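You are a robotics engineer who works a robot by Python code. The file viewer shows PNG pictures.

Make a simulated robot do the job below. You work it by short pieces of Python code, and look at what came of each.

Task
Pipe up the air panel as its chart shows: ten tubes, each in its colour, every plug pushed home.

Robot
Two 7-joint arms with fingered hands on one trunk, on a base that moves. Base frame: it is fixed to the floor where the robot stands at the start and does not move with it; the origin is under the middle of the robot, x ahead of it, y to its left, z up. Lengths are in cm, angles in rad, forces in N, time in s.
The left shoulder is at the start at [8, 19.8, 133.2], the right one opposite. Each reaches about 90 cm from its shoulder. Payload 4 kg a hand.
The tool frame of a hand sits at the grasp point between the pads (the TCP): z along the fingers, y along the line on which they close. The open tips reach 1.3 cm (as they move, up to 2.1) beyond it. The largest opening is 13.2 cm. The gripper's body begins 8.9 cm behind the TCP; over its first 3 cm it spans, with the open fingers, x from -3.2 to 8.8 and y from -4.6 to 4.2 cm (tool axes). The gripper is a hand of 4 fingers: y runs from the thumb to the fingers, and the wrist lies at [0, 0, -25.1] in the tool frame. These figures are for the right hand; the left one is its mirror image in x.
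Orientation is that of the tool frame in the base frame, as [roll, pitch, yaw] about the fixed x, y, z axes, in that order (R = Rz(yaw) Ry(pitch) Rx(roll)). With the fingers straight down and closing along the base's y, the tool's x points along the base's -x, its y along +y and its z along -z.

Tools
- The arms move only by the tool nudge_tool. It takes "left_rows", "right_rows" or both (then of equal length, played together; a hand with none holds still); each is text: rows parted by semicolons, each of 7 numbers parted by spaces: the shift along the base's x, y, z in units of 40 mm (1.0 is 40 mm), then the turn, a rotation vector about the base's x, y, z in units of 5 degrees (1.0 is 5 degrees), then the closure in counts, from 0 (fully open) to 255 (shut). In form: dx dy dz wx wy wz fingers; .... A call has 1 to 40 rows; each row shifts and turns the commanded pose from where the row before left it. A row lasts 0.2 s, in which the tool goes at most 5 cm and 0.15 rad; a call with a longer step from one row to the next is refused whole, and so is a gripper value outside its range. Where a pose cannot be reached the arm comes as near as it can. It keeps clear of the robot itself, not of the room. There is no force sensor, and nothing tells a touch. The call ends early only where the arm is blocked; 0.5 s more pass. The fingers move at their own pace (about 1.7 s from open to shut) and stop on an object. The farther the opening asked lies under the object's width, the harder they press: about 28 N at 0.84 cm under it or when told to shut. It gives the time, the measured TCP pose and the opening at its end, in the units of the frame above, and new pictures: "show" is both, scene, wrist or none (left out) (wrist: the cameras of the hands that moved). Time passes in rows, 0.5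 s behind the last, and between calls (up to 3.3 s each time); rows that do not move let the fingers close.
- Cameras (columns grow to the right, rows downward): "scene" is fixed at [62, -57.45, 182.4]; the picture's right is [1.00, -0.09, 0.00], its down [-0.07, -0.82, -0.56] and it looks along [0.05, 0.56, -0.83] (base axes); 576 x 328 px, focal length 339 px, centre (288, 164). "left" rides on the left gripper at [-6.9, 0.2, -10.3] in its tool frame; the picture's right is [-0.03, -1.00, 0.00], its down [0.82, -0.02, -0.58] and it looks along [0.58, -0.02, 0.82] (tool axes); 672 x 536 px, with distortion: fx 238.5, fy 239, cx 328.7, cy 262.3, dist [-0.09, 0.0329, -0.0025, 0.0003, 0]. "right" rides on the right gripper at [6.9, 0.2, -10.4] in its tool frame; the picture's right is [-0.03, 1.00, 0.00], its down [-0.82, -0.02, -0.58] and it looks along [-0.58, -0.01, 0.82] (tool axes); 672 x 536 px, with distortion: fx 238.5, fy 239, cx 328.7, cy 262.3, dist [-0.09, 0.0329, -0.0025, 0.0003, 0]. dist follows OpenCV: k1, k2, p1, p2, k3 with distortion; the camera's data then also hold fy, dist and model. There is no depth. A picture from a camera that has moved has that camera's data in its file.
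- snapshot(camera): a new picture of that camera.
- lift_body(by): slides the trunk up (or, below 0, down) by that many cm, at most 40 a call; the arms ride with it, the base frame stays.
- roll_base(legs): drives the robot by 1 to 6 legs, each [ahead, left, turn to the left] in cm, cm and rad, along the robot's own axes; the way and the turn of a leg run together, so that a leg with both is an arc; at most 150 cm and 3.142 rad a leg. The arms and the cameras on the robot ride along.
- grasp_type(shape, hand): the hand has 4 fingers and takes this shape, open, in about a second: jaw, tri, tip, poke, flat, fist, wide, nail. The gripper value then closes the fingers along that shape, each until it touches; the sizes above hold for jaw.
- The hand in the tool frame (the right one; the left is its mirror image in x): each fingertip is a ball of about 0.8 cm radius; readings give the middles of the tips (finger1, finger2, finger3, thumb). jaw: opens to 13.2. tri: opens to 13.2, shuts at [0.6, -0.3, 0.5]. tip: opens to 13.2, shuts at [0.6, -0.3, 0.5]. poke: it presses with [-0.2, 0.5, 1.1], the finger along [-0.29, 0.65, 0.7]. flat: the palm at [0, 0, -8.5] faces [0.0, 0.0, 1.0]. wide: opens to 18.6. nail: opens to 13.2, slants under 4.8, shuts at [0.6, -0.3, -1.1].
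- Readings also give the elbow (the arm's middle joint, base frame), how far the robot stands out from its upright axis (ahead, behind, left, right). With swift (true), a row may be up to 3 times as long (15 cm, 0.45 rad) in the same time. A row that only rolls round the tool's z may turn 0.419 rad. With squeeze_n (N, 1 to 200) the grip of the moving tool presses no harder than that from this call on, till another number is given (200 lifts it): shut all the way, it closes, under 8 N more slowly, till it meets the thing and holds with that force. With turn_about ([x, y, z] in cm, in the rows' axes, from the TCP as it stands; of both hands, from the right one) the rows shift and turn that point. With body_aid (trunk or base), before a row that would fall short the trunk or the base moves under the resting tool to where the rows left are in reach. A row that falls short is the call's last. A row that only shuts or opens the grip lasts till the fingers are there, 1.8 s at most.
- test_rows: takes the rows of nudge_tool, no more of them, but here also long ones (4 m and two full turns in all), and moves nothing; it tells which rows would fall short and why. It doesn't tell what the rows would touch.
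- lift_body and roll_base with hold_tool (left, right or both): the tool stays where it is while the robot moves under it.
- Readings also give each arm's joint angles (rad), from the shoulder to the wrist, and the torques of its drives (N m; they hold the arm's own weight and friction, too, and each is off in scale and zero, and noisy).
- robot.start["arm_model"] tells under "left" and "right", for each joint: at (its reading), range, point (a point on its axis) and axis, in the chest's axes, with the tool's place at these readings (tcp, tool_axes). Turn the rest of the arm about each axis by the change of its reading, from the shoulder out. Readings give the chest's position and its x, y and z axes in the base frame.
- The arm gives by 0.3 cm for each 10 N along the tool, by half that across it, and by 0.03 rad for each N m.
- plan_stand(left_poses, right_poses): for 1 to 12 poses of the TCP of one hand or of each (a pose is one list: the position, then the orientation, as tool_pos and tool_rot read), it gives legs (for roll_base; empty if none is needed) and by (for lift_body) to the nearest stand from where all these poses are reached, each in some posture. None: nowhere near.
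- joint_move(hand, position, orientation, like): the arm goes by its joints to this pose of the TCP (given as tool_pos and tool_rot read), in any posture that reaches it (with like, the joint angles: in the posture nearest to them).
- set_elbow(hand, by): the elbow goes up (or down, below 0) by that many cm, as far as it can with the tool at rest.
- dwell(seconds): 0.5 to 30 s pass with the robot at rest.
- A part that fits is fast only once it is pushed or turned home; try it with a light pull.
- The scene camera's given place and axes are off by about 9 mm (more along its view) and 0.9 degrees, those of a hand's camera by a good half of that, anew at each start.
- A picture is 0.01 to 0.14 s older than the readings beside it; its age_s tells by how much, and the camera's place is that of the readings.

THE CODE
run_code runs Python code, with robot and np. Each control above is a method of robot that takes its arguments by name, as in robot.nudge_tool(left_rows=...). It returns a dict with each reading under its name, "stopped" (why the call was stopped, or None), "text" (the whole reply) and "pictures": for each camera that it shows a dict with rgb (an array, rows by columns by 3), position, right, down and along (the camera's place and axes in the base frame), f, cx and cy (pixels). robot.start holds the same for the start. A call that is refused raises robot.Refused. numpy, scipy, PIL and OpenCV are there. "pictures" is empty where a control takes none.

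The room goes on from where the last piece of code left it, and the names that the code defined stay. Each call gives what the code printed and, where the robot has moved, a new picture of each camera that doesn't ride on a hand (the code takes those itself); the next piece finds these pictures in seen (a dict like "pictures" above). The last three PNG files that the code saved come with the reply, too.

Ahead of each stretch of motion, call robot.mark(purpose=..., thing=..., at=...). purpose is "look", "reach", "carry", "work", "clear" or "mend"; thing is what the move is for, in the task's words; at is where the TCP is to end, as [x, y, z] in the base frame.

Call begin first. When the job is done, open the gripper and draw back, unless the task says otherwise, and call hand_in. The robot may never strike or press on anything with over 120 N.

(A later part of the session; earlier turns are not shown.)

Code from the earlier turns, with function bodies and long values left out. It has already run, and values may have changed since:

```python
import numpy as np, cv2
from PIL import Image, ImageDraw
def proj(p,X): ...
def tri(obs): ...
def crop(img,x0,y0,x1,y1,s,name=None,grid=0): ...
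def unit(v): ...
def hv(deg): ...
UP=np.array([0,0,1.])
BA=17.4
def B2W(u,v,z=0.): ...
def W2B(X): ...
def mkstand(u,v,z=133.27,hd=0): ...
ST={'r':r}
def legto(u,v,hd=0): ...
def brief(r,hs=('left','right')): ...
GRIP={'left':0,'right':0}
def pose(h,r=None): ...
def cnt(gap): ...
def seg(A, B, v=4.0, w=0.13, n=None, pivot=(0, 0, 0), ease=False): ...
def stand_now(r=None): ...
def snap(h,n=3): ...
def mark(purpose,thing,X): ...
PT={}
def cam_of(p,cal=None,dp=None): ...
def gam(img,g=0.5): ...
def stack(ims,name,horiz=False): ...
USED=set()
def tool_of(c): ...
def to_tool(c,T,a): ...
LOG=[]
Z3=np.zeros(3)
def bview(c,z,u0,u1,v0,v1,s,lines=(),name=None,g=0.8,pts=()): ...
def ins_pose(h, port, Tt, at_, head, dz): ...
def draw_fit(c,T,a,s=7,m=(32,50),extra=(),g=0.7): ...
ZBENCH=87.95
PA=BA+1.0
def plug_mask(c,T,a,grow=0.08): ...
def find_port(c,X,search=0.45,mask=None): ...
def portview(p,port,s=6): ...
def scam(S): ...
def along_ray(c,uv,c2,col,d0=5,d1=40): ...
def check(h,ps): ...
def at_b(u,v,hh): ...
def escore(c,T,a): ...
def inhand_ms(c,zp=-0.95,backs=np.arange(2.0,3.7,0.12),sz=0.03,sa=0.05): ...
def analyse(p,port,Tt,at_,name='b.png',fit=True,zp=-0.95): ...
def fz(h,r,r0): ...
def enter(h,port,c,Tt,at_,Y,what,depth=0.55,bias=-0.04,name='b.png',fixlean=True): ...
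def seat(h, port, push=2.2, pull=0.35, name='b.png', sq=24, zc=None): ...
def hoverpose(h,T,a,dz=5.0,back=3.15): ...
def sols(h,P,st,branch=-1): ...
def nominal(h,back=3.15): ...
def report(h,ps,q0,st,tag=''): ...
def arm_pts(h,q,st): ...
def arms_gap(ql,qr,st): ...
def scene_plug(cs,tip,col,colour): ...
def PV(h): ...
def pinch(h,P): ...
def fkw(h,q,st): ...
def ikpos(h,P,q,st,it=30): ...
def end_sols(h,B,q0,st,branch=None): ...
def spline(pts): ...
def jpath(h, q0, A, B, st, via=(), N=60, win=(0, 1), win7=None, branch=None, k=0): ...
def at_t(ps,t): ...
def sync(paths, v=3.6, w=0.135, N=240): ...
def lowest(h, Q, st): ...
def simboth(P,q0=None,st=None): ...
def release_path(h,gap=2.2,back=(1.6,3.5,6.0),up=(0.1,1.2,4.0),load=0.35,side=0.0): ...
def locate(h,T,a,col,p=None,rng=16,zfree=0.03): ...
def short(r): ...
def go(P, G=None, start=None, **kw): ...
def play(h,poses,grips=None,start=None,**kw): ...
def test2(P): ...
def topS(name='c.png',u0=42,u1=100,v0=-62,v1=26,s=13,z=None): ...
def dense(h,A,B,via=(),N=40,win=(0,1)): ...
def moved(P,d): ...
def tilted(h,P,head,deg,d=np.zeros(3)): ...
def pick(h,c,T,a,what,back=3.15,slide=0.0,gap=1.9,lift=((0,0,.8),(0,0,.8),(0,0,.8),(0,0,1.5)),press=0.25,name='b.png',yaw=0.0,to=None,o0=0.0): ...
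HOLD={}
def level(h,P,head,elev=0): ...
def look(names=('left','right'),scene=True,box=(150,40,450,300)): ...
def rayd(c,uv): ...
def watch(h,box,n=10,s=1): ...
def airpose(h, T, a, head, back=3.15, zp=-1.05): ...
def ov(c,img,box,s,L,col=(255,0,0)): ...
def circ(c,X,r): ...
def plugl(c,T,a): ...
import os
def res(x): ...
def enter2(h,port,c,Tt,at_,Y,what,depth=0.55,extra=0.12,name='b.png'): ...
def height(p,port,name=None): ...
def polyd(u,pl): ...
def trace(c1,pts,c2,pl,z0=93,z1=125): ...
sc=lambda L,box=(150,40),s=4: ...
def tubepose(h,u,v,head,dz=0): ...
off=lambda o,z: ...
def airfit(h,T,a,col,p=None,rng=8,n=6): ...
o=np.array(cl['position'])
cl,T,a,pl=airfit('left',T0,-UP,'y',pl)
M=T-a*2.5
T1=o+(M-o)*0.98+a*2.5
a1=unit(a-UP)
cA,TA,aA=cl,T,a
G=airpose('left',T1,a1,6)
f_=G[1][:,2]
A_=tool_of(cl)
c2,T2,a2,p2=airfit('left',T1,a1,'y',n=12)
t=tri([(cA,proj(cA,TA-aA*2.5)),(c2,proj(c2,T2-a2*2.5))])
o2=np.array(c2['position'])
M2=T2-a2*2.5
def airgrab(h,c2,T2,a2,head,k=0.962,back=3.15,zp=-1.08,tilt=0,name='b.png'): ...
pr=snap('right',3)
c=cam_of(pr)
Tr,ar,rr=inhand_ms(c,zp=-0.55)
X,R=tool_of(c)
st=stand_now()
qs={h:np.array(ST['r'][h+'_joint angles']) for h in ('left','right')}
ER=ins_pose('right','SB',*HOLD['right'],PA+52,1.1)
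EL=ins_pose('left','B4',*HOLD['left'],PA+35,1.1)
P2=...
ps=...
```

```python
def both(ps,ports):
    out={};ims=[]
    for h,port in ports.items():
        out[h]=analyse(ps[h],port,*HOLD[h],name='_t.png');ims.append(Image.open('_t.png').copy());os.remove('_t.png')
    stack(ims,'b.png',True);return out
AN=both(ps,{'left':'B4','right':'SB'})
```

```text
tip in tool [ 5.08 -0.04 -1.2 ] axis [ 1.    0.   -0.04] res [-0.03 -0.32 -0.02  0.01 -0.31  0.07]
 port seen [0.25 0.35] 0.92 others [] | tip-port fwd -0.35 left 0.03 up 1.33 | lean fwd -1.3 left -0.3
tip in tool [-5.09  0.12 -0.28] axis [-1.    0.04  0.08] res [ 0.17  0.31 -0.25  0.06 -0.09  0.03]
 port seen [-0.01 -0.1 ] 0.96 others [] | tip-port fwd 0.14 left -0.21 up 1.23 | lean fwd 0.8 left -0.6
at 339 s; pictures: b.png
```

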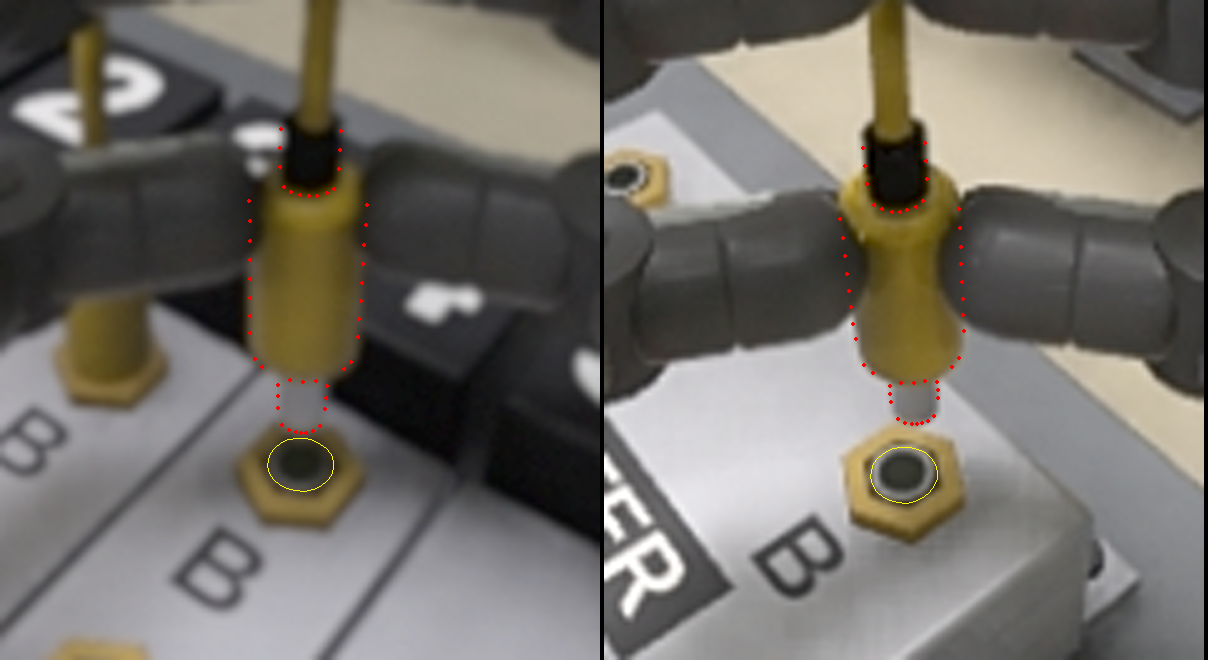

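```python
def enterN(AN,ports,what,depth=0.55,extra=0.12,name='b.png'):
    P={};S={};ST['r0']=ST['r'];ST['zc']={}
    for h in ports:
        c,Tt,at_,Y=AN[h];HOLD[h]=(Tt,at_);X,R=tool_of(c);d=X+R@Tt-Y
        dr=unit(R@Tt+X-np.array(c['position']));dr=dr/abs(dr[2]);hz=np.r_[dr[:2],0]
        B=Y-R@Tt;h0=min(0.5,d[2]-0.1)
        P[h]=[(B-dr*h0,R),(B-dr*h0*0.45,R),(B+dr*extra,R),(B+hz*extra*0.5-UP*(depth+extra)/2,R),(B-UP*depth,R)];S[h]=(X,R);ST['zc'][h]=P[h][-1][0][2]
    mark('work',what,B-UP*1.2)
    r=go(P,{h:255 for h in P},start=S);ims=[];out={}
    for h in ports:
        c,Tt,at_,Y=AN[h];p=snap(h,2);cc=cam_of(p);X,R=tool_of(cc);print(h,'force',fz(h,r,ST['r0']),' tip-port',W2B(X+R@Tt-Y))
        ims.append(draw_fit(cc,X+R@Tt,R@at_,s=7,m=(36,48)));out[h]=p
    stack(ims,name,True);return out
def nudN(rows,**kw):
    t={h+'_rows':';'.join(' '.join('%.4f'%a for a in np.r_[np.array(d,float)/4,np.array(w,float)/5])+' %d'%g for d,w,g in rows[h]) for h in rows}
    r=robot.nudge_tool(**t,**kw);ST['r']=r;LOG.append(r)
    for h in rows: GRIP[h]=rows[h][-1][2]
    if r['stopped']: print('!!',r['stopped'])
    return r
def seatN(ports,push=2.2,pull=0.22,name='b.png',sq=24):
    n=int(np.ceil(push/0.35));r=nudN({h:[(-UP*push/n,Z3,255)]*n for h in ports},squeeze_n=sq);p1={};z1={};up={}
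    for h in ports:
        p1[h]=snap(h,2);z1[h]=(r[h+'_tool_pos'][2]+tool_of(cam_of(p1[h]))[0][2])/2;give=z1[h]-(ST['zc'][h]-push);up[h]=give+pull
        print(h,'push force',fz(h,r,ST['r0']),'went %.2f give %.2f'%(ST['zc'][h]-z1[h],give))
    r=nudN({h:[(UP*up[h]*k,Z3,255) for k in(.35,.3,.2,.15)] for h in ports});ims=[];out={}
    for h in ports:
        p2=snap(h,2);z2=(r[h+'_tool_pos'][2]+tool_of(cam_of(p2))[0][2])/2;print(h,'pull force',fz(h,r,ST['r0']),'rose %.2f'%(z2-z1[h]));out[h]=p2
        ims+=[portview(q,ports[h],5) for q in (p1[h],p2)]
    stack(ims,name,True);return out
PORT2={'left':'B4','right':'SB'}
pe=enterN(AN,PORT2,'yellow plugs into 4B and SHUTTER B')
```

```text
left t 340.3 at [ 83.   -18.97  97.6 ] err [-0.12 -0.28  0.09] 0.2 deg gap 0.22 q [-0.34 -0.1   0.58  1.02  1.19  1.15 -0.2 ]
right t 340.3 at [ 90.28 -37.18  97.51] err [-0.11  0.14  0.04] 0.3 deg gap 0.26 q [-0.06  0.39  0.33  0.72  1.87 -1.02  0.19]
left force [ 1.18  0.67 -5.91]  tip-port [ 0.02 -0.33 -0.39]
right force [ 0.23 -0.1  -4.05]  tip-port [-0.11  0.13 -0.56]
at 340 s; pictures: scene, b.png
```

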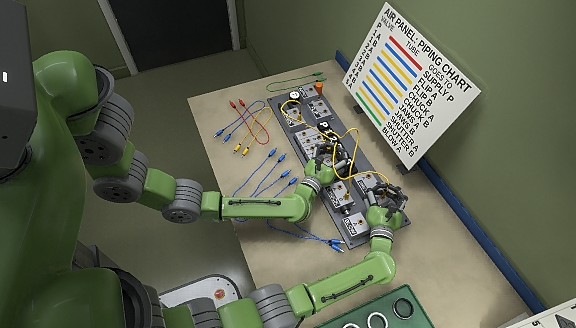

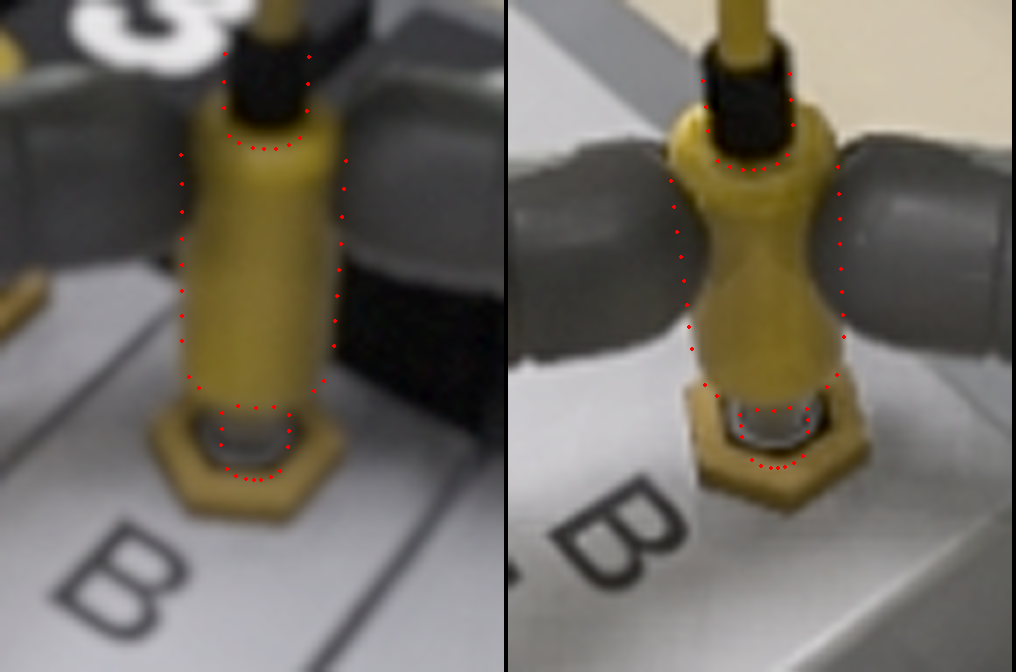

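```python
pz=seatN(PORT2)
```

```text
left push force [  2.8   -0.34 -25.74] went 0.70 give 1.50
right push force [ -1.46  -1.33 -18.23] went 0.86 give 1.34
left pull force [ 0.35  2.11 -0.66] rose 0.13
right pull force [-3.91 -1.31  3.07] rose 0.02
at 343 s; pictures: scene, b.png
```

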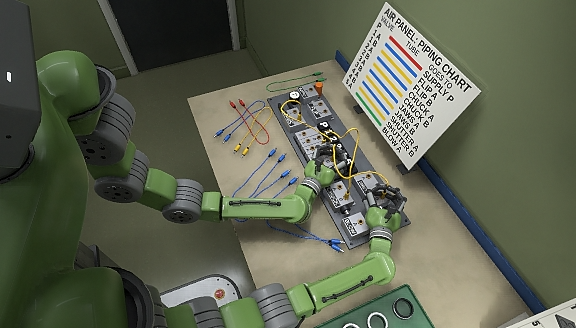

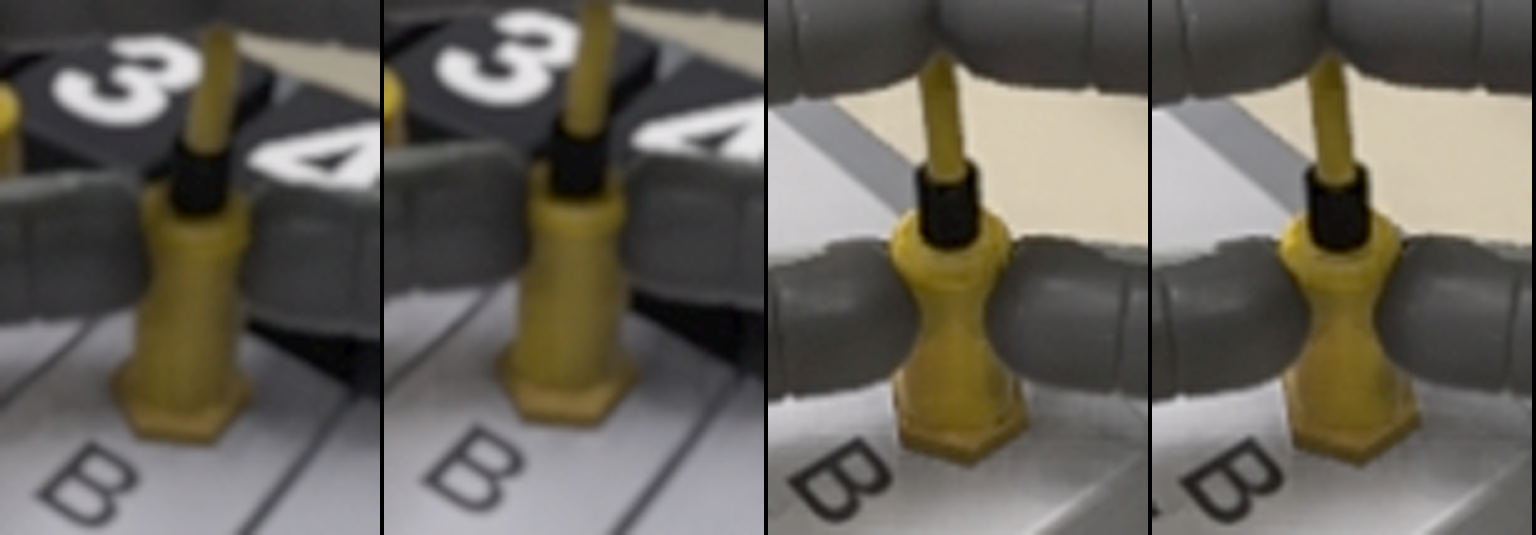

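```python
r=nudN({'left':[(UP*0.14,Z3,255)]});F=fz('left',r,ST['r0']);p=snap('left',2);dz=tool_of(cam_of(p))[0][2]-tool_of(cam_of(pz['left']))[0][2];print(F,dz)
def releaseN(ports,loads,backs,ups):
    P={};S={};G={}
    for h in ports:
        S[h],P[h],G[h]=release_path(h,load=loads[h],back=backs[h],up=ups[h]);USED.add(ports[h])
    mark('clear','plugs in '+' and '.join(ports.values()),P[h][-1][0]);return go(P,G,start=S,squeeze_n=5)
if dz<0.3:
    releaseN(PORT2,{'left':.3,'right':.22},{'left':(1.6,4,7,10.5),'right':(1.6,4,7,10.5)},{'left':(.1,.4,1,2),'right':(.1,.8,2.2,4.5)})
    ps=look()
    stack([portview(p,'B4',5),portview(ps['left'],'B4',5),portview(ps['right'],'SB',5)],'c.png',True)
```

```text
[0.23 0.84 1.2 ] 0.01056735936920461
left t 346.7 at [ 74.25 -25.02  98.96] err [-0.28 -0.05  0.05] 0.1 deg gap 2.31 q [-0.6  -0.32  0.68  1.21  1.13  1.46 -0.4 ]
right t 346.7 at [ 84.   -45.57 101.23] err [ 0.03 -0.02  0.11] 0.2 deg gap 2.28 q [ 0.13  0.04  0.57  1.03  1.8  -1.26  0.5 ]
at 347 s; pictures: scene, b.png, a.png, c.png
```

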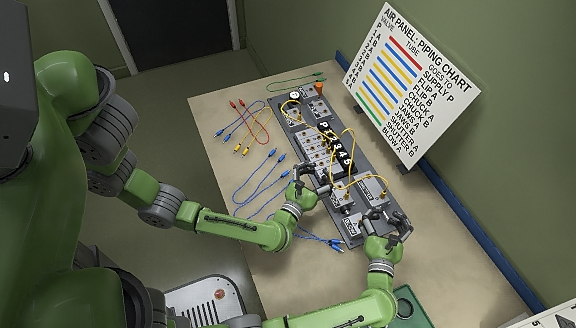

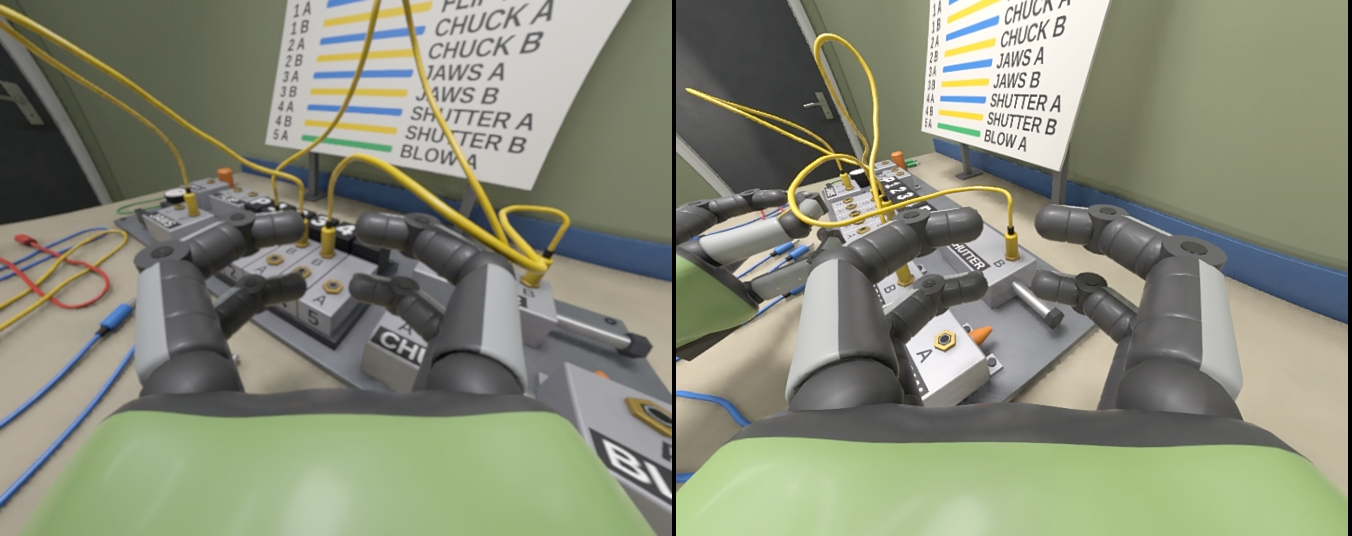

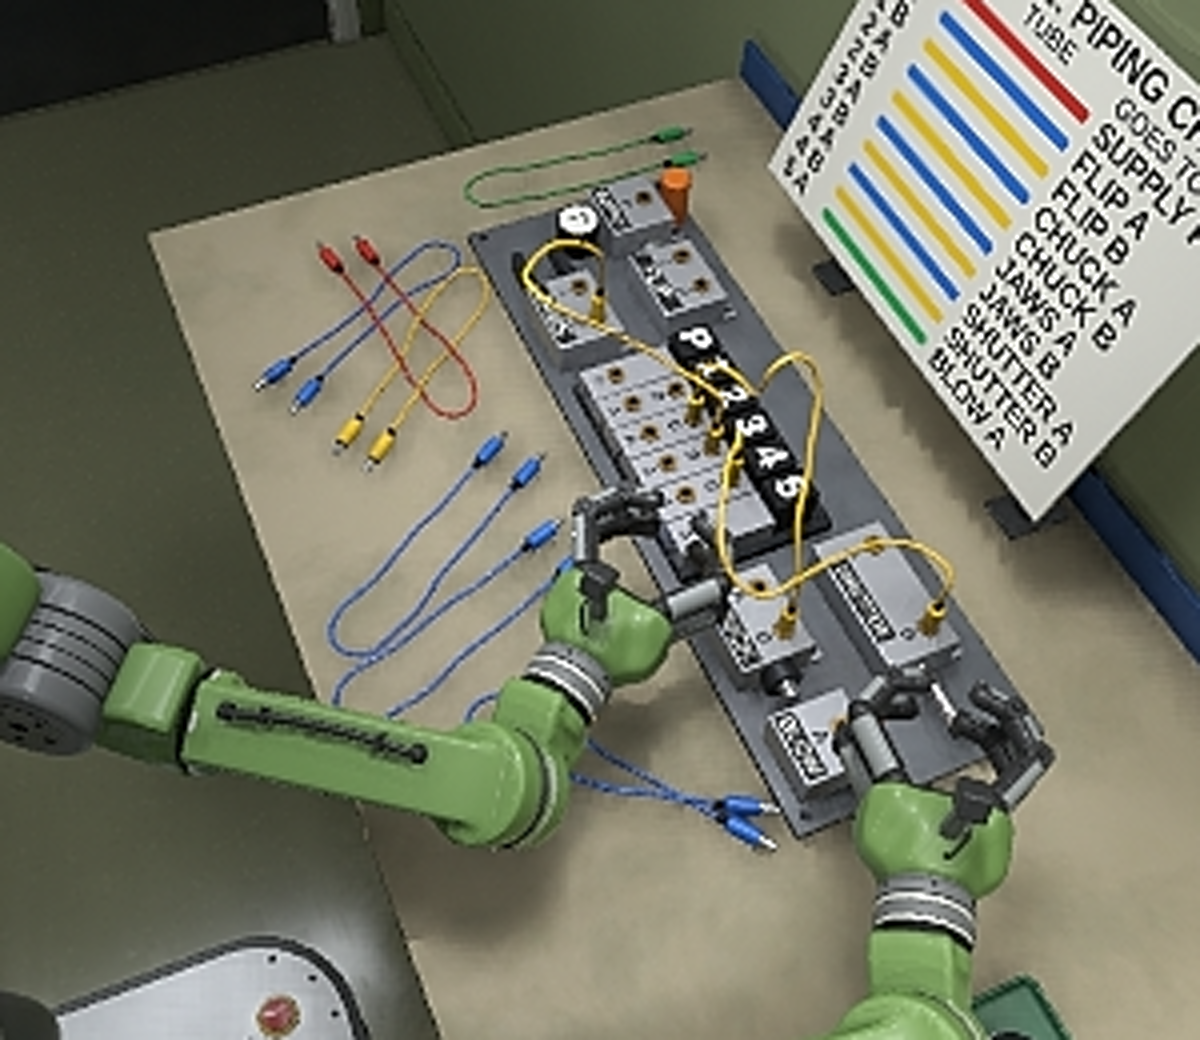

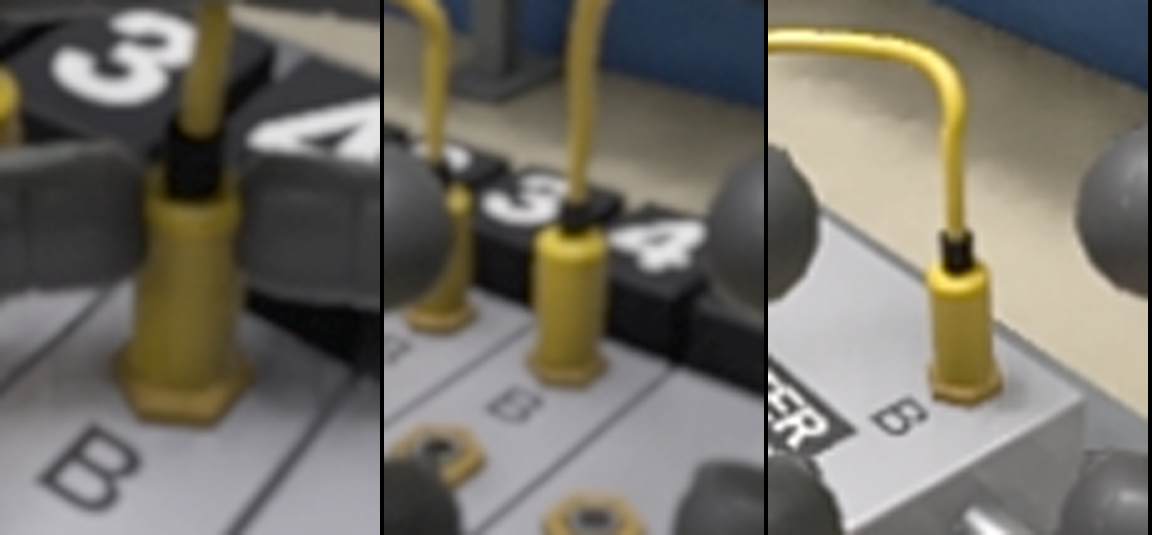

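```python
cs=scam(ps['scene']);cl=cam_of(ps['left']);cr=cam_of(ps['right'])
Lp=[(329,225),(331,185),(340,163),(358,157),(390,170),(440,210),(490,245),(530,265),(545,268)]
t1=trace(cs,sc([(742,430),(730,460),(722,500),(724,550)]),cl,Lp)
Rp=[(x-676,y) for x,y in [(800,170),(791,195),(800,215),(830,226),(880,218),(930,200),(970,188),(995,188),(1008,200),(1011,230)]]
t2=trace(cs,sc([(735,582),(765,595),(800,580),(840,555),(890,541),(930,551),(950,575)]),cr,Rp)
print('tube1');t3=trace(cs,sc([(795,590),(800,520),(812,440),(820,390),(800,355)]),cr,[(x-676,y) for x,y in [(893,250),(878,205),(870,170),(877,120),(868,75),(845,45),(825,35),(815,50)]])
topS('c.png',44,80,-58,-14,24)
```

```text
[ 80.73 -21.49 102.2 ] 0.0
[ 78.16 -24.3  103.2 ] 0.1
[ 76.01 -27.31 103.2 ] 0.0
[ 74.64 -30.67 102.2 ] 0.0
[ 74.58 -32.85 101.2 ] 1.3
[ 76.49 -34.11 100.2 ] 0.2
[ 79.83 -33.49  99.3 ] 0.3
[ 83.82 -32.47  98.9 ] 0.4
[ 87.87 -32.8   99.  ] 0.2
[ 90.15 -34.71  99.1 ] 0.1
[ 90.83 -36.75  98.4 ] 2.5
tube1
[ 79.71 -33.45  97.9 ] 0.2
[ 80.74 -30.58 102.6 ] 0.4
[ 83.31 -26.44 105.8 ] 0.0
[ 84.21 -24.71 109.1 ] 1.5
[ 83.17 -22.85 111.3 ] 0.1
at 347 s; pictures: c.png
```

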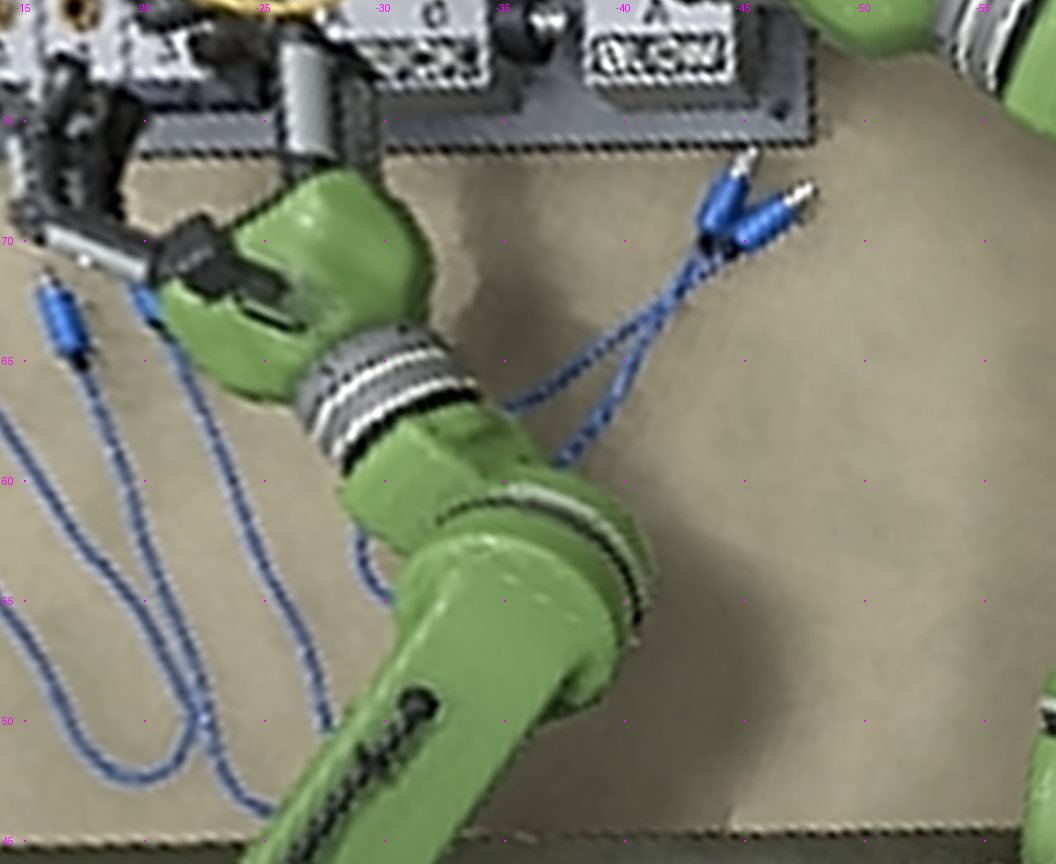

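```python
st=stand_now();qs={h:np.array(ST['r'][h+'_joint angles']) for h in ('left','right')}
H=tubepose('right',62.3,-39,-35,6)
for (u,v,z,hd) in ((70,-20,108,-25),(70,-18,106,-35),(72,-22,108,-30)):
    EL=level('left',B2W(u,v,z),hd,8)
    P=sync({'right':jpath('right',qs['right'],pose('right'),H,st,via=[B2W(75,-50,103),B2W(67,-46,101)],win=(0.05,.9)),'left':jpath('left',qs['left'],pose('left'),EL,st,via=[B2W(68.5,-26,99.5),B2W(67,-23,104)],win=(.15,1),branch=-1)},w=.125)
    Q=simboth(P);test2(P)
for hd in (-15,-20,-25):
    E=tilted('left',ins_pose('left','SA',*nominal('left'),PA+hd,-1.2),PA+hd,-8);print(hd,[np.round(e,2) for e in end_sols('left',E,Q['left'][-1],st,-1)])
for hd in (20,40,55):
    E=ins_pose('right','A4',*HOLD['right'],PA+hd,-1.2);print(hd,[np.round(e,2) for e in end_sols('right',E,qs['right'],st,-1)])
for hd in (-30,-40,-50):
    E=level('left',B2W(72,-37.5,97.3),hd,8);print(hd,[np.round(e,2) for e in end_sols('left',E,Q['left'][-1],st,-1)])
```

```text
right 19 err 0.00 end [-0.52 -0.11  1.01  1.13  1.2  -2.76  0.75] margin [1.35 0.87 0.57 1.09 1.09 0.1  2.25] minJ6 1.31 step 0.11
    over bench, panel [5.7 6.7]
 left 19 err 0.01 end [ 0.43 -0.93  1.23  1.57  1.46 -1.11  0.78] margin [1.23 0.11 0.43 0.74 1.4  1.4  2.22] minJ6 0.05 step 0.23
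    over bench, panel [ 5.7 99. ]
  arms gap min 9.8 at 18, end 9.8; plugs apart max 25.5
["left hand would fall short: row 15, 16, 17, 18, 19 (row 15: the arm would meet the robot's body; short by 0.8 cm and 0.052 rad; another posture of the arm reaches the last pose; with body_aid the robot looks for a place from which the rows are in reach)"]
 right 19 err 0.00 end [-0.52 -0.11  1.01  1.13  1.2  -2.76  0.75] margin [1.35 0.87 0.57 1.09 1.09 0.1  2.25] minJ6 1.31 step 0.11
    over bench, panel [5.7 6.7]
 left 19 err 0.00 end [ 0.57 -0.68  1.08  1.46  1.73 -1.46  0.79] margin [1.23 0.17 0.57 0.75 1.13 1.4  2.21] minJ6 0.07 step 0.20
    over bench, panel [ 5.7 99. ]
  arms gap min 11.5 at 16, end 12.6; plugs apart max 25.5
["left hand would fall short: row 13, 14, 15, 16, 17, 18, 19 (row 13: the arm would meet the robot's body; short by 0.5 cm and 0.035 rad; another posture of the arm reaches the last pose; with body_aid the robot looks for a place from which the rows are in reach)"]
 right 19 err 0.00 end [-0.52 -0.11  1.01  1.13  1.2  -2.76  0.75] margin [1.35 0.87 0.57 1.09 1.09 0.1  2.25] minJ6 1.31 step 0.11
    over bench, panel [5.7 6.7]
 left 19 err 0.00 end [ 0.38 -0.81  1.21  1.49  1.49 -1.16  0.8 ] margin [1.22 0.14 0.45 0.73 1.38 1.4  2.2 ] minJ6 0.05 step 0.19
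    over bench, panel [ 5.7 17.6]
  arms gap min 8.7 at 18, end 8.7; plugs apart max 25.5
["left hand would fall short: row 14, 15, 16, 17, 18, 19 (row 14: the arm would meet the robot's body; short by 0.4 cm and 0.017 rad; another posture of the arm reaches the last pose; with body_aid the robot looks for a place from which the rows are in reach)"]
Traceback (most recent call last):
  File "code155", line 8, in <module>
    E=tilted('left',ins_pose('left','SA',*nominal('left'),PA+hd,-1.2),PA+hd,-8);print(hd,[np.round(e,2) for e in end_sols('left',E,Q['left'][-1],st,-1)])
                                                                                                                 ~~~~~~~~^^^^^^^^^^^^^^^^^^^^^^^^^^^^^^
IndexError: too many indices for array: array is 0-dimensional, but 1 were indexed
at 347 s; pictures: scene
```

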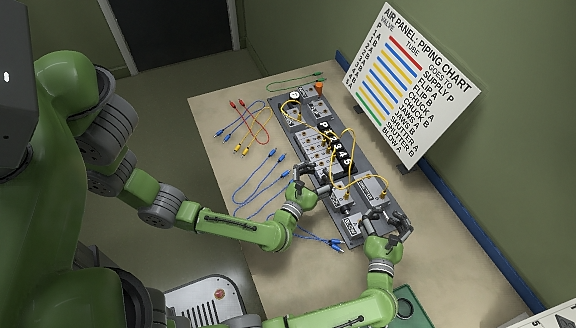

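```python
def shift_to(u,v): return B2W(u,v)-np.r_[ST['r']['robot x, y, heading'][:2],0]
st2=mkstand(10.5,-29);sh=shift_to(10.5,-29);H0=moved(H,-sh)
EL=level('left',B2W(72,-25,106),12,5)
P=sync({'right':jpath('right',qs['right'],pose('right'),H0,st,via=[B2W(77,-52,103),B2W(72,-52,101)],win=(0.05,.9)),'left':dense('left',pose('left'),EL,via=[B2W(69.5,-27,99.5),B2W(69,-26.5,103.5)])},w=.125)
q1=simboth(P);test2(P);print(q1)
L1=moved(EL,sh)
for hd in (-25,-35):
    SO=level('left',B2W(72,-37.5,97.3)-hv(BA+hd)*6,hd,8)
    p_=sync({'left':jpath('left',q1['left'],L1,SO,st2,branch=-1)})
    p_['left']+=[moved(SO,hv(BA+hd)*k) for k in (3,6)];q2=simboth(p_,q1,st2)
    E=tilted('left',ins_pose('left','SA',*nominal('left'),PA-20,-1.2),PA-20,-8)
    q3=simboth(sync({'left':dense('left',p_['left'][-1],E,via=[B2W(70,-24,98),B2W(80,-26,98)])}),q2,st2)
for hd in (20,40,55):
    E=ins_pose('right','A4',*HOLD['right'],PA+hd,-1.2);print(hd,[np.round(e,2) for e in end_sols('right',E,qs['right'],st2,-1)])
```

```text
right 19 err 0.00 end [-0.23  0.03  0.89  1.11  1.19 -2.74  0.44] margin [1.64 1.02 0.68 1.05 1.09 0.12 2.49] minJ6 1.31 step 0.10
    over bench, panel [5.7 4.2]
 left 19 err 0.02 end [-0.39 -0.79  0.98  1.65  1.84  0.82 -0.76] margin [1.21 0.36 0.67 0.9  1.02 1.41 2.24] minJ6 0.82 step 0.16
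    over bench, panel [5.8 3.5]
  arms gap min 11.2 at 17, end 12.1; plugs apart max 28.4
['every row is in reach']
{'right': array([-0.23,  0.03,  0.89,  1.11,  1.19, -2.74,  0.44]), 'left': array([-0.39, -0.79,  0.98,  1.65,  1.84,  0.82, -0.76])}
 left 10 err 0.02 end [-0.52 -0.49  1.38  0.53  1.37  0.09  0.17] margin [1.34 0.36 0.18 0.49 1.23 2.16 2.51] minJ6 0.01 step 0.45
    over bench, panel [7.  6.9]
  arms gap min -5.1 at 9, end -5.1
 left 10 err 0.02 end [-0.25  0.44  0.28  0.71  1.57 -0.09  0.03] margin [1.41 0.35 0.22 0.46 1.29 2.62 2.77] minJ6 0.03 step 0.47
    over bench, panel [ 5. -0.]
  arms gap min -3.1 at 0, end 5.6
 left 9 err 0.02 end [-0.41 -0.48  1.39  0.49  1.73 -0.24 -0.07] margin [1.45 0.37 0.15 0.46 1.   2.22 2.43] minJ6 0.04 step 0.32
    over bench, panel [7.4 6.9]
  arms gap min -4.3 at 8, end -4.3
 left 10 err 0.01 end [-0.25  0.41  0.38  0.62  1.89 -0.09 -0.28] margin [1.52 0.32 0.08 0.33 0.97 2.42 2.72] minJ6 0.09 step 0.46
    over bench, panel [ 5. -0.]
  arms gap min -2.1 at 0, end 5.6
20 [array([-0.5 ,  0.09,  0.32,  1.16, -0.95, -0.18,  2.66]), array([-0.5 , -0.1 ,  0.83,  0.71, -1.87, -0.16, -2.71])]
40 [array([-0.3 ,  0.07,  0.47,  0.98,  1.59, -0.48,  0.24])]
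55 [array([-0.19,  0.15,  0.72,  0.5 ,  1.9 , -0.92,  0.09])]
at 347 s; pictures: scene
```

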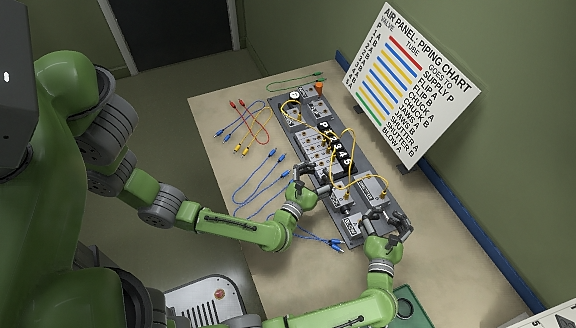

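```python
def insP(h,port,hd,tilt=0,dz=-1.2): return tilted(h,ins_pose(h,port,*nominal(h),PA+hd,dz),PA+hd,-tilt)
def bestq(h,E,s_,br,q0=None):
    e=end_sols(h,E,np.array([0,0,.6,1,1.4,.7*br,.2]) if q0 is None else q0,s_,br);e=[q for q in e if abs(q[6])<2.6 and q[4]>0]
    return None if not e else np.round(e[0],2).tolist()
for u,v in ((17,-8),(17,-14),(17,-3)):
    s_=mkstand(u,v);print('(i)',u,v,'L SA',bestq('left',insP('left','SA',-17,8),s_,1),'L air',bestq('left',level('left',B2W(72,-37,97),-18,8),s_,1),'R A4',bestq('right',insP('right','A4',35,4),s_,-1))
for u,v in ((13,-22),(17,-22),(13,-16),(13,-28)):
    s_=mkstand(u,v);print('(ii)',u,v,'R SA',bestq('right',insP('right','SA',-20,8),s_,1),'R air',bestq('right',level('right',B2W(71,-35,97),-20,8),s_,1),'L A4',bestq('left',insP('left','A4',-40,4),s_,-1),'\n    L pinch',bestq('left',tubepose('left',62.3,-39,-35),s_,-1,np.array([-.5,0,1,1,1,-2.5,0])),'L high',bestq('left',level('left',B2W(69,-32,133),-55,33),s_,-1,np.array([-.2,0,1.6,1,1.4,-2.3,2])))
```

```text
(i) 17 -8 L SA [-0.69, 1.18, -0.26, 0.07, 0.64, 0.67, 0.74] L air [-1.04, 0.15, 0.93, 0.28, 1.33, 0.83, -0.06] R A4 [0.18, -0.25, 0.52, 1.32, 1.72, -0.95, 0.33]
(i) 17 -14 L SA [-0.6, 0.44, 0.7, 0.07, 0.88, 0.44, 0.55] L air [-0.96, -0.13, 1.01, 0.59, 1.48, 0.75, -0.22] R A4 [0.01, -0.3, 0.58, 1.29, 1.65, -0.74, 0.28]
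(i) 17 -3 L SA None L air [-1.08, 0.71, -0.19, 0.99, 1.47, 0.9, -0.29] R A4 [0.32, -0.35, 0.84, 1.01, 1.84, -1.11, 0.25]
(ii) 13 -22 R SA [-0.4, 0.39, 0.75, 0.06, 1.15, 0.86, 0.16] R air [-0.49, -0.43, 0.7, 1.4, 1.57, 1.02, -0.52] L A4 [-0.06, -0.12, 0.53, 1.14, 1.67, -0.72, 0.25] 
    L pinch [-0.73, 0.79, -0.17, 1.15, 0.79, -2.22, -0.66] L high [-0.36, 0.25, 1.54, 0.77, 1.17, -2.02, 1.92]
(ii) 17 -22 R SA [-0.43, 0.17, 0.59, 0.71, 1.43, 0.89, -0.22] R air [-0.56, -0.55, 0.7, 1.51, 1.52, 1.09, -0.52] L A4 [-0.07, -0.31, 0.66, 1.2, 1.67, -0.71, 0.24] 
    L pinch [-0.78, 0.68, -0.16, 1.34, 0.89, -2.37, -0.52] L high [-0.4, 0.18, 1.48, 1.04, 1.24, -2.19, 2.1]
(ii) 13 -16 R SA [-0.29, 0.62, -0.33, 1.25, 1.58, 0.73, -0.33] R air [-0.31, -0.57, 0.82, 1.38, 1.67, 0.8, -0.48] L A4 [-0.22, -0.06, 0.45, 1.16, 1.58, -0.54, 0.25] 
    L pinch [-0.8, 1.03, -0.25, 0.82, 0.64, -1.96, -0.74] L high [-0.49, 0.43, 1.23, 0.94, 1.07, -2.04, 2.02]
(ii) 13 -28 R SA [-0.51, 0.88, -0.41, 0.9, 1.33, 0.96, -0.13] R air [-0.64, -0.29, 0.62, 1.35, 1.48, 1.2, -0.54] L A4 [0.09, -0.11, 0.51, 1.15, 1.73, -0.9, 0.28] 
    L pinch [-0.64, 0.64, -0.12, 1.37, 0.91, -2.4, -0.63] L high [-0.21, 0.23, 1.48, 0.93, 1.38, -2.18, 1.99]
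at 347 s; pictures: none, as the robot has not moved
```

```python
for u,v in ((11,-42),(11,-46),(9,-44)):
    s_=mkstand(u,v);print('(iii)',u,v,'L SA',bestq('left',insP('left','SA',-21,8),s_,-1),'L air',bestq('left',level('left',B2W(72,-42,97),-38,8),s_,-1),'L standoff',bestq('left',level('left',B2W(67.5,-38.5,97),-38,8),s_,-1),'\n   R A4',bestq('right',insP('right','A4',55,4),s_,-1),'R pinch',bestq('right',tubepose('right',62.3,-39,-35),s_,-1,np.array([-.5,0,1,1,1,-2.5,0])),'R high',bestq('right',level('right',B2W(69,-45,133),48,33),s_,-1,np.array([-.2,0,1.6,1,1.4,-2.3,2])))
```

```text
(iii) 11 -42 L SA [0.01, 0.39, 0.18, 0.94, 1.45, -0.43, 0.3] L air [-0.15, -0.43, 0.94, 1.09, 1.42, -0.62, 0.44] L standoff [-0.06, -0.67, 1.08, 1.15, 1.53, -0.72, 0.36] 
   R A4 [-0.45, 0.49, 0.2, 0.69, 1.92, -0.62, -0.11] R pinch [-0.48, 0.08, 1.1, 0.48, 0.69, -2.05, 0.21] R high [-0.07, 0.21, 1.48, 0.96, 1.42, -2.21, 2.01]
(iii) 11 -46 L SA [0.1, 0.3, 0.44, 0.7, 1.63, -0.51, 0.14] L air [-0.03, -0.48, 1.02, 1.03, 1.53, -0.75, 0.38] L standoff [0.08, -0.61, 0.95, 1.25, 1.57, -0.88, 0.42] 
   R A4 [-0.52, 0.67, 0.02, 0.63, 2.05, -0.56, -0.26] R pinch [-0.55, 0.22, 1.21, 0.09, 0.58, -1.83, 0.17] R high [-0.17, 0.23, 1.47, 0.94, 1.3, -2.15, 2.01]
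(iii) 9 -44 L SA [0.05, 0.56, -0.01, 0.93, 1.56, -0.46, 0.2] L air [-0.09, -0.38, 0.97, 0.98, 1.49, -0.69, 0.39] L standoff [0.01, -0.58, 1.05, 1.1, 1.56, -0.8, 0.37] 
   R A4 [-0.47, 0.74, -0.02, 0.56, 2.1, -0.64, -0.3] R pinch [-0.5, 0.49, 0.19, 1.17, 0.88, -2.35, 0.42] R high [-0.11, 0.24, 1.56, 0.75, 1.29, -2.06, 1.89]
at 347 s; pictures: none, as the robot has not moved
```

```python
mark('reach','blue tube for 4A to SHUTTER A',H[0])
r=robot.roll_base(legs=[legto(11,-42)]);brief(r)
st=stand_now();qs={h:np.array(ST['r'][h+'_joint angles']) for h in ('left','right')}
H=tubepose('right',62.3,-39,-35,6);EL=level('left',B2W(66,-15,104),14,5)
P=sync({'right':jpath('right',qs['right'],pose('right'),H,st,via=[B2W(70,-50,101),B2W(64,-46,99)],win=(0.05,.9)),'left':dense('left',pose('left'),EL,via=[B2W(65,-22,101)])},w=.125)
simboth(P)
if test2(P):
    go(P,{'right':cnt(1.5),'left':cnt(2.6)});ps=look();cr=cam_of(ps['right']);bview(cr,ZBENCH+.3,52,76,-52,-26,34,name='c.png')
```

```text
t 348.3 stopped None base [22.71, -36.48, 0.309] chest z 132.57
left B [ 67.42 -26.5   99.28] rot [-0.49, 1.547, 0.452] gap 2.31 q [-0.6  -0.32  0.68  1.21  1.13  1.46 -0.4 ]
right B [ 77.52 -46.91 101.31] rot [-2.724, -1.497, 0.821] gap 2.28 q [ 0.13  0.04  0.57  1.03  1.8  -1.25  0.5 ]
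 right 18 err 0.00 end [-0.48  0.2   0.81  0.95  1.05 -2.59  0.58] margin [1.39 0.98 0.71 0.92 1.09 0.28 2.4 ] minJ6 1.31 step 0.14
    over bench, panel [5.7 9.8]
 left 18 err 0.00 end [ 0.06 -0.98  1.22  1.45  2.34  0.32 -0.93] margin [1.29 0.17 0.44 0.96 0.53 1.47 2.07] minJ6 0.32 step 0.29
    over bench, panel [ 6.5 99. ]
  arms gap min 10.4 at 17, end 10.4; plugs apart max 27.1
['every row is in reach']
right t 353.1 at [ 62.8  -38.87  93.57] err [ 0.5   0.13 -0.1 ] 0.2 deg gap 1.43 q [-0.48  0.18  0.85  0.93  1.03 -2.55  0.55]
left t 353.1 at [ 67.65 -14.64 105.37] err [ 0.53  0.08 -0.34] 0.4 deg gap 2.51 q [ 0.05 -0.96  1.2   1.46  2.29  0.33 -0.89]
at 353 s; pictures: scene, b.png, a.png, c.png
```

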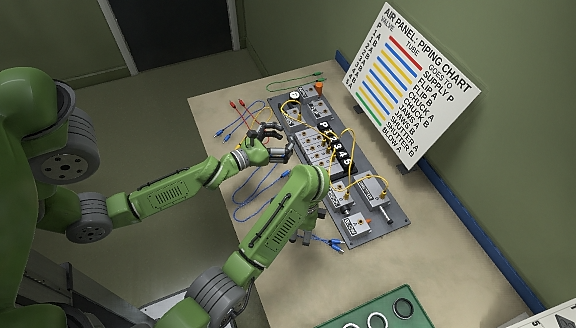

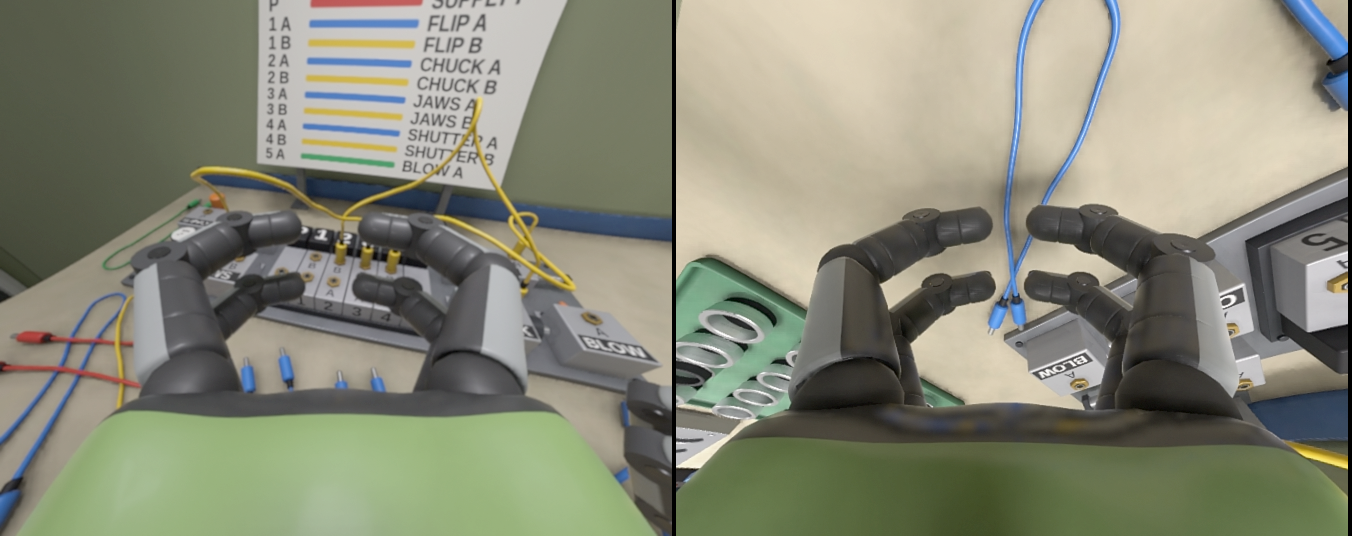

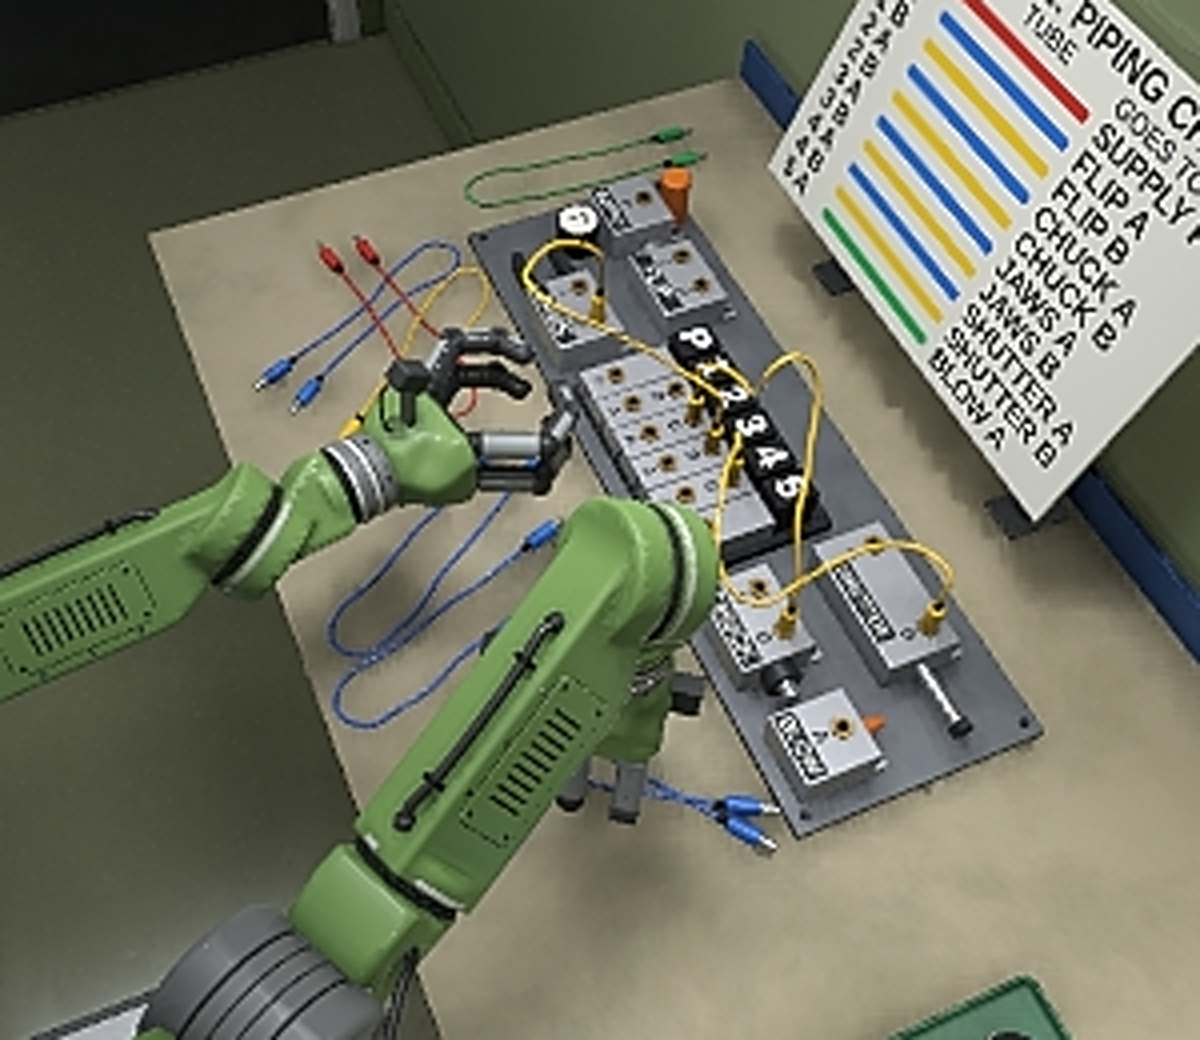

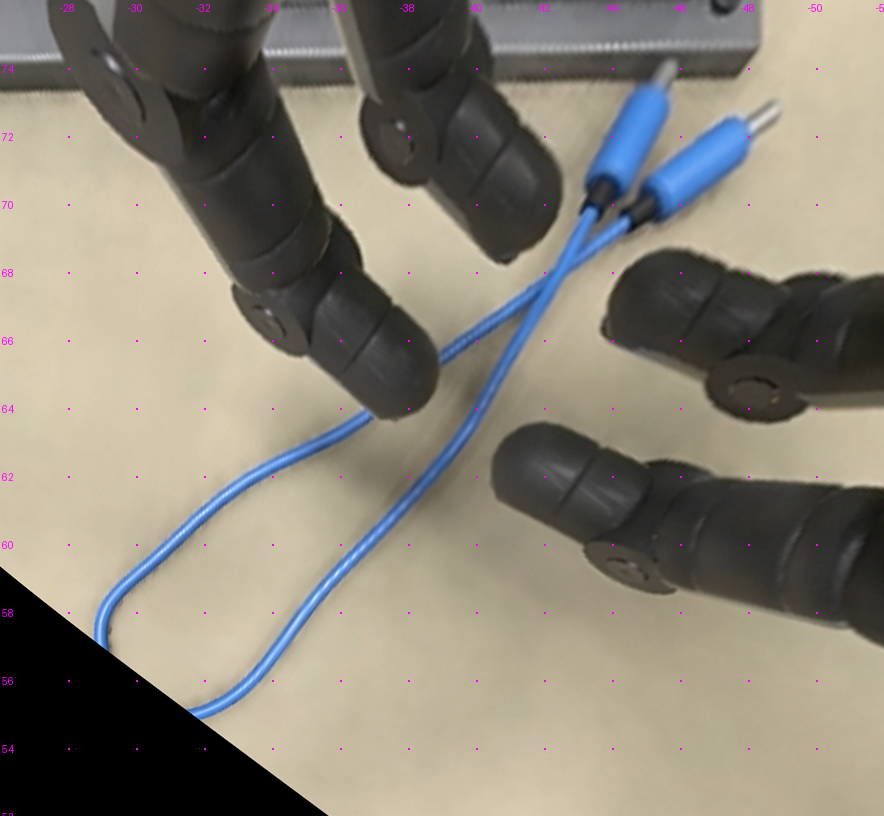

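```python
def pinch_tube(h,c,u,v,hd,what,slide=-0.4):
    A_=tool_of(c);G=tubepose(h,u,v,hd);l=hv(BA+hd+90);off=lambda o,z:(G[0]+l*o+UP*z,G[1])
    ps_=seg(A_,off(slide*.4,1.4),v=1.8)+[off(slide*.4,.6),off(slide*.5,0),off(slide,-.25),off(slide,-.25)];n=len(ps_);ps_+=[ps_[-1]]*3
    mark('reach',what,G[0]);play(h,ps_,[GRIP[h]]*n+[255]*3,start=A_,squeeze_n=5);print(ST['r'][h+'_fingertips']);return ps_[-1],snap(h,1)
S_,p1=pinch_tube('right',cr,60.7,-37.5,-42,'blue tube for 4A to SHUTTER A')
E_=tubepose('right',55,-41.5,-68,0.9)
ps_=[moved(S_,UP*.8),moved(S_,UP*1.8)];ps_+=sync({'right':dense('right',ps_[-1],E_,via=[B2W(61,-39.5,93.5),B2W(59,-44,94.5),B2W(57,-45.5,92.5)],win=(.1,.7))},v=1.8,w=.11)['right']
mark('carry','blue tube for 4A to SHUTTER A',E_[0])
if test2({'right':ps_}):
    play('right',ps_,255,start=S_);p2=snap('right',2)
    stack([Image.fromarray(gam(q['rgb'],.7).astype(np.uint8)) for q in (p1,p2)],'b.png',True)
```

```text
right t 355.7 at [ 60.52 -37.74  87.95] err [0.09 0.06 0.53] 0.3 deg gap 0.0 q [-0.52  0.13  0.74  0.99  0.88 -2.37  0.57]
[[1.75, 0.7, -0.87], [-1.78, 0.79, -0.95], [-1.87, -0.76, -0.83], [1.85, -0.8, -0.81]]
['every row is in reach']
right t 358.6 at [ 54.85 -41.34  88.64] err [-0.15  0.16  0.07] 0.4 deg gap 0.0 q [-0.51 -0.23  1.06  1.06  0.92 -2.43  1.07]
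at 359 s; pictures: scene, b.png
```

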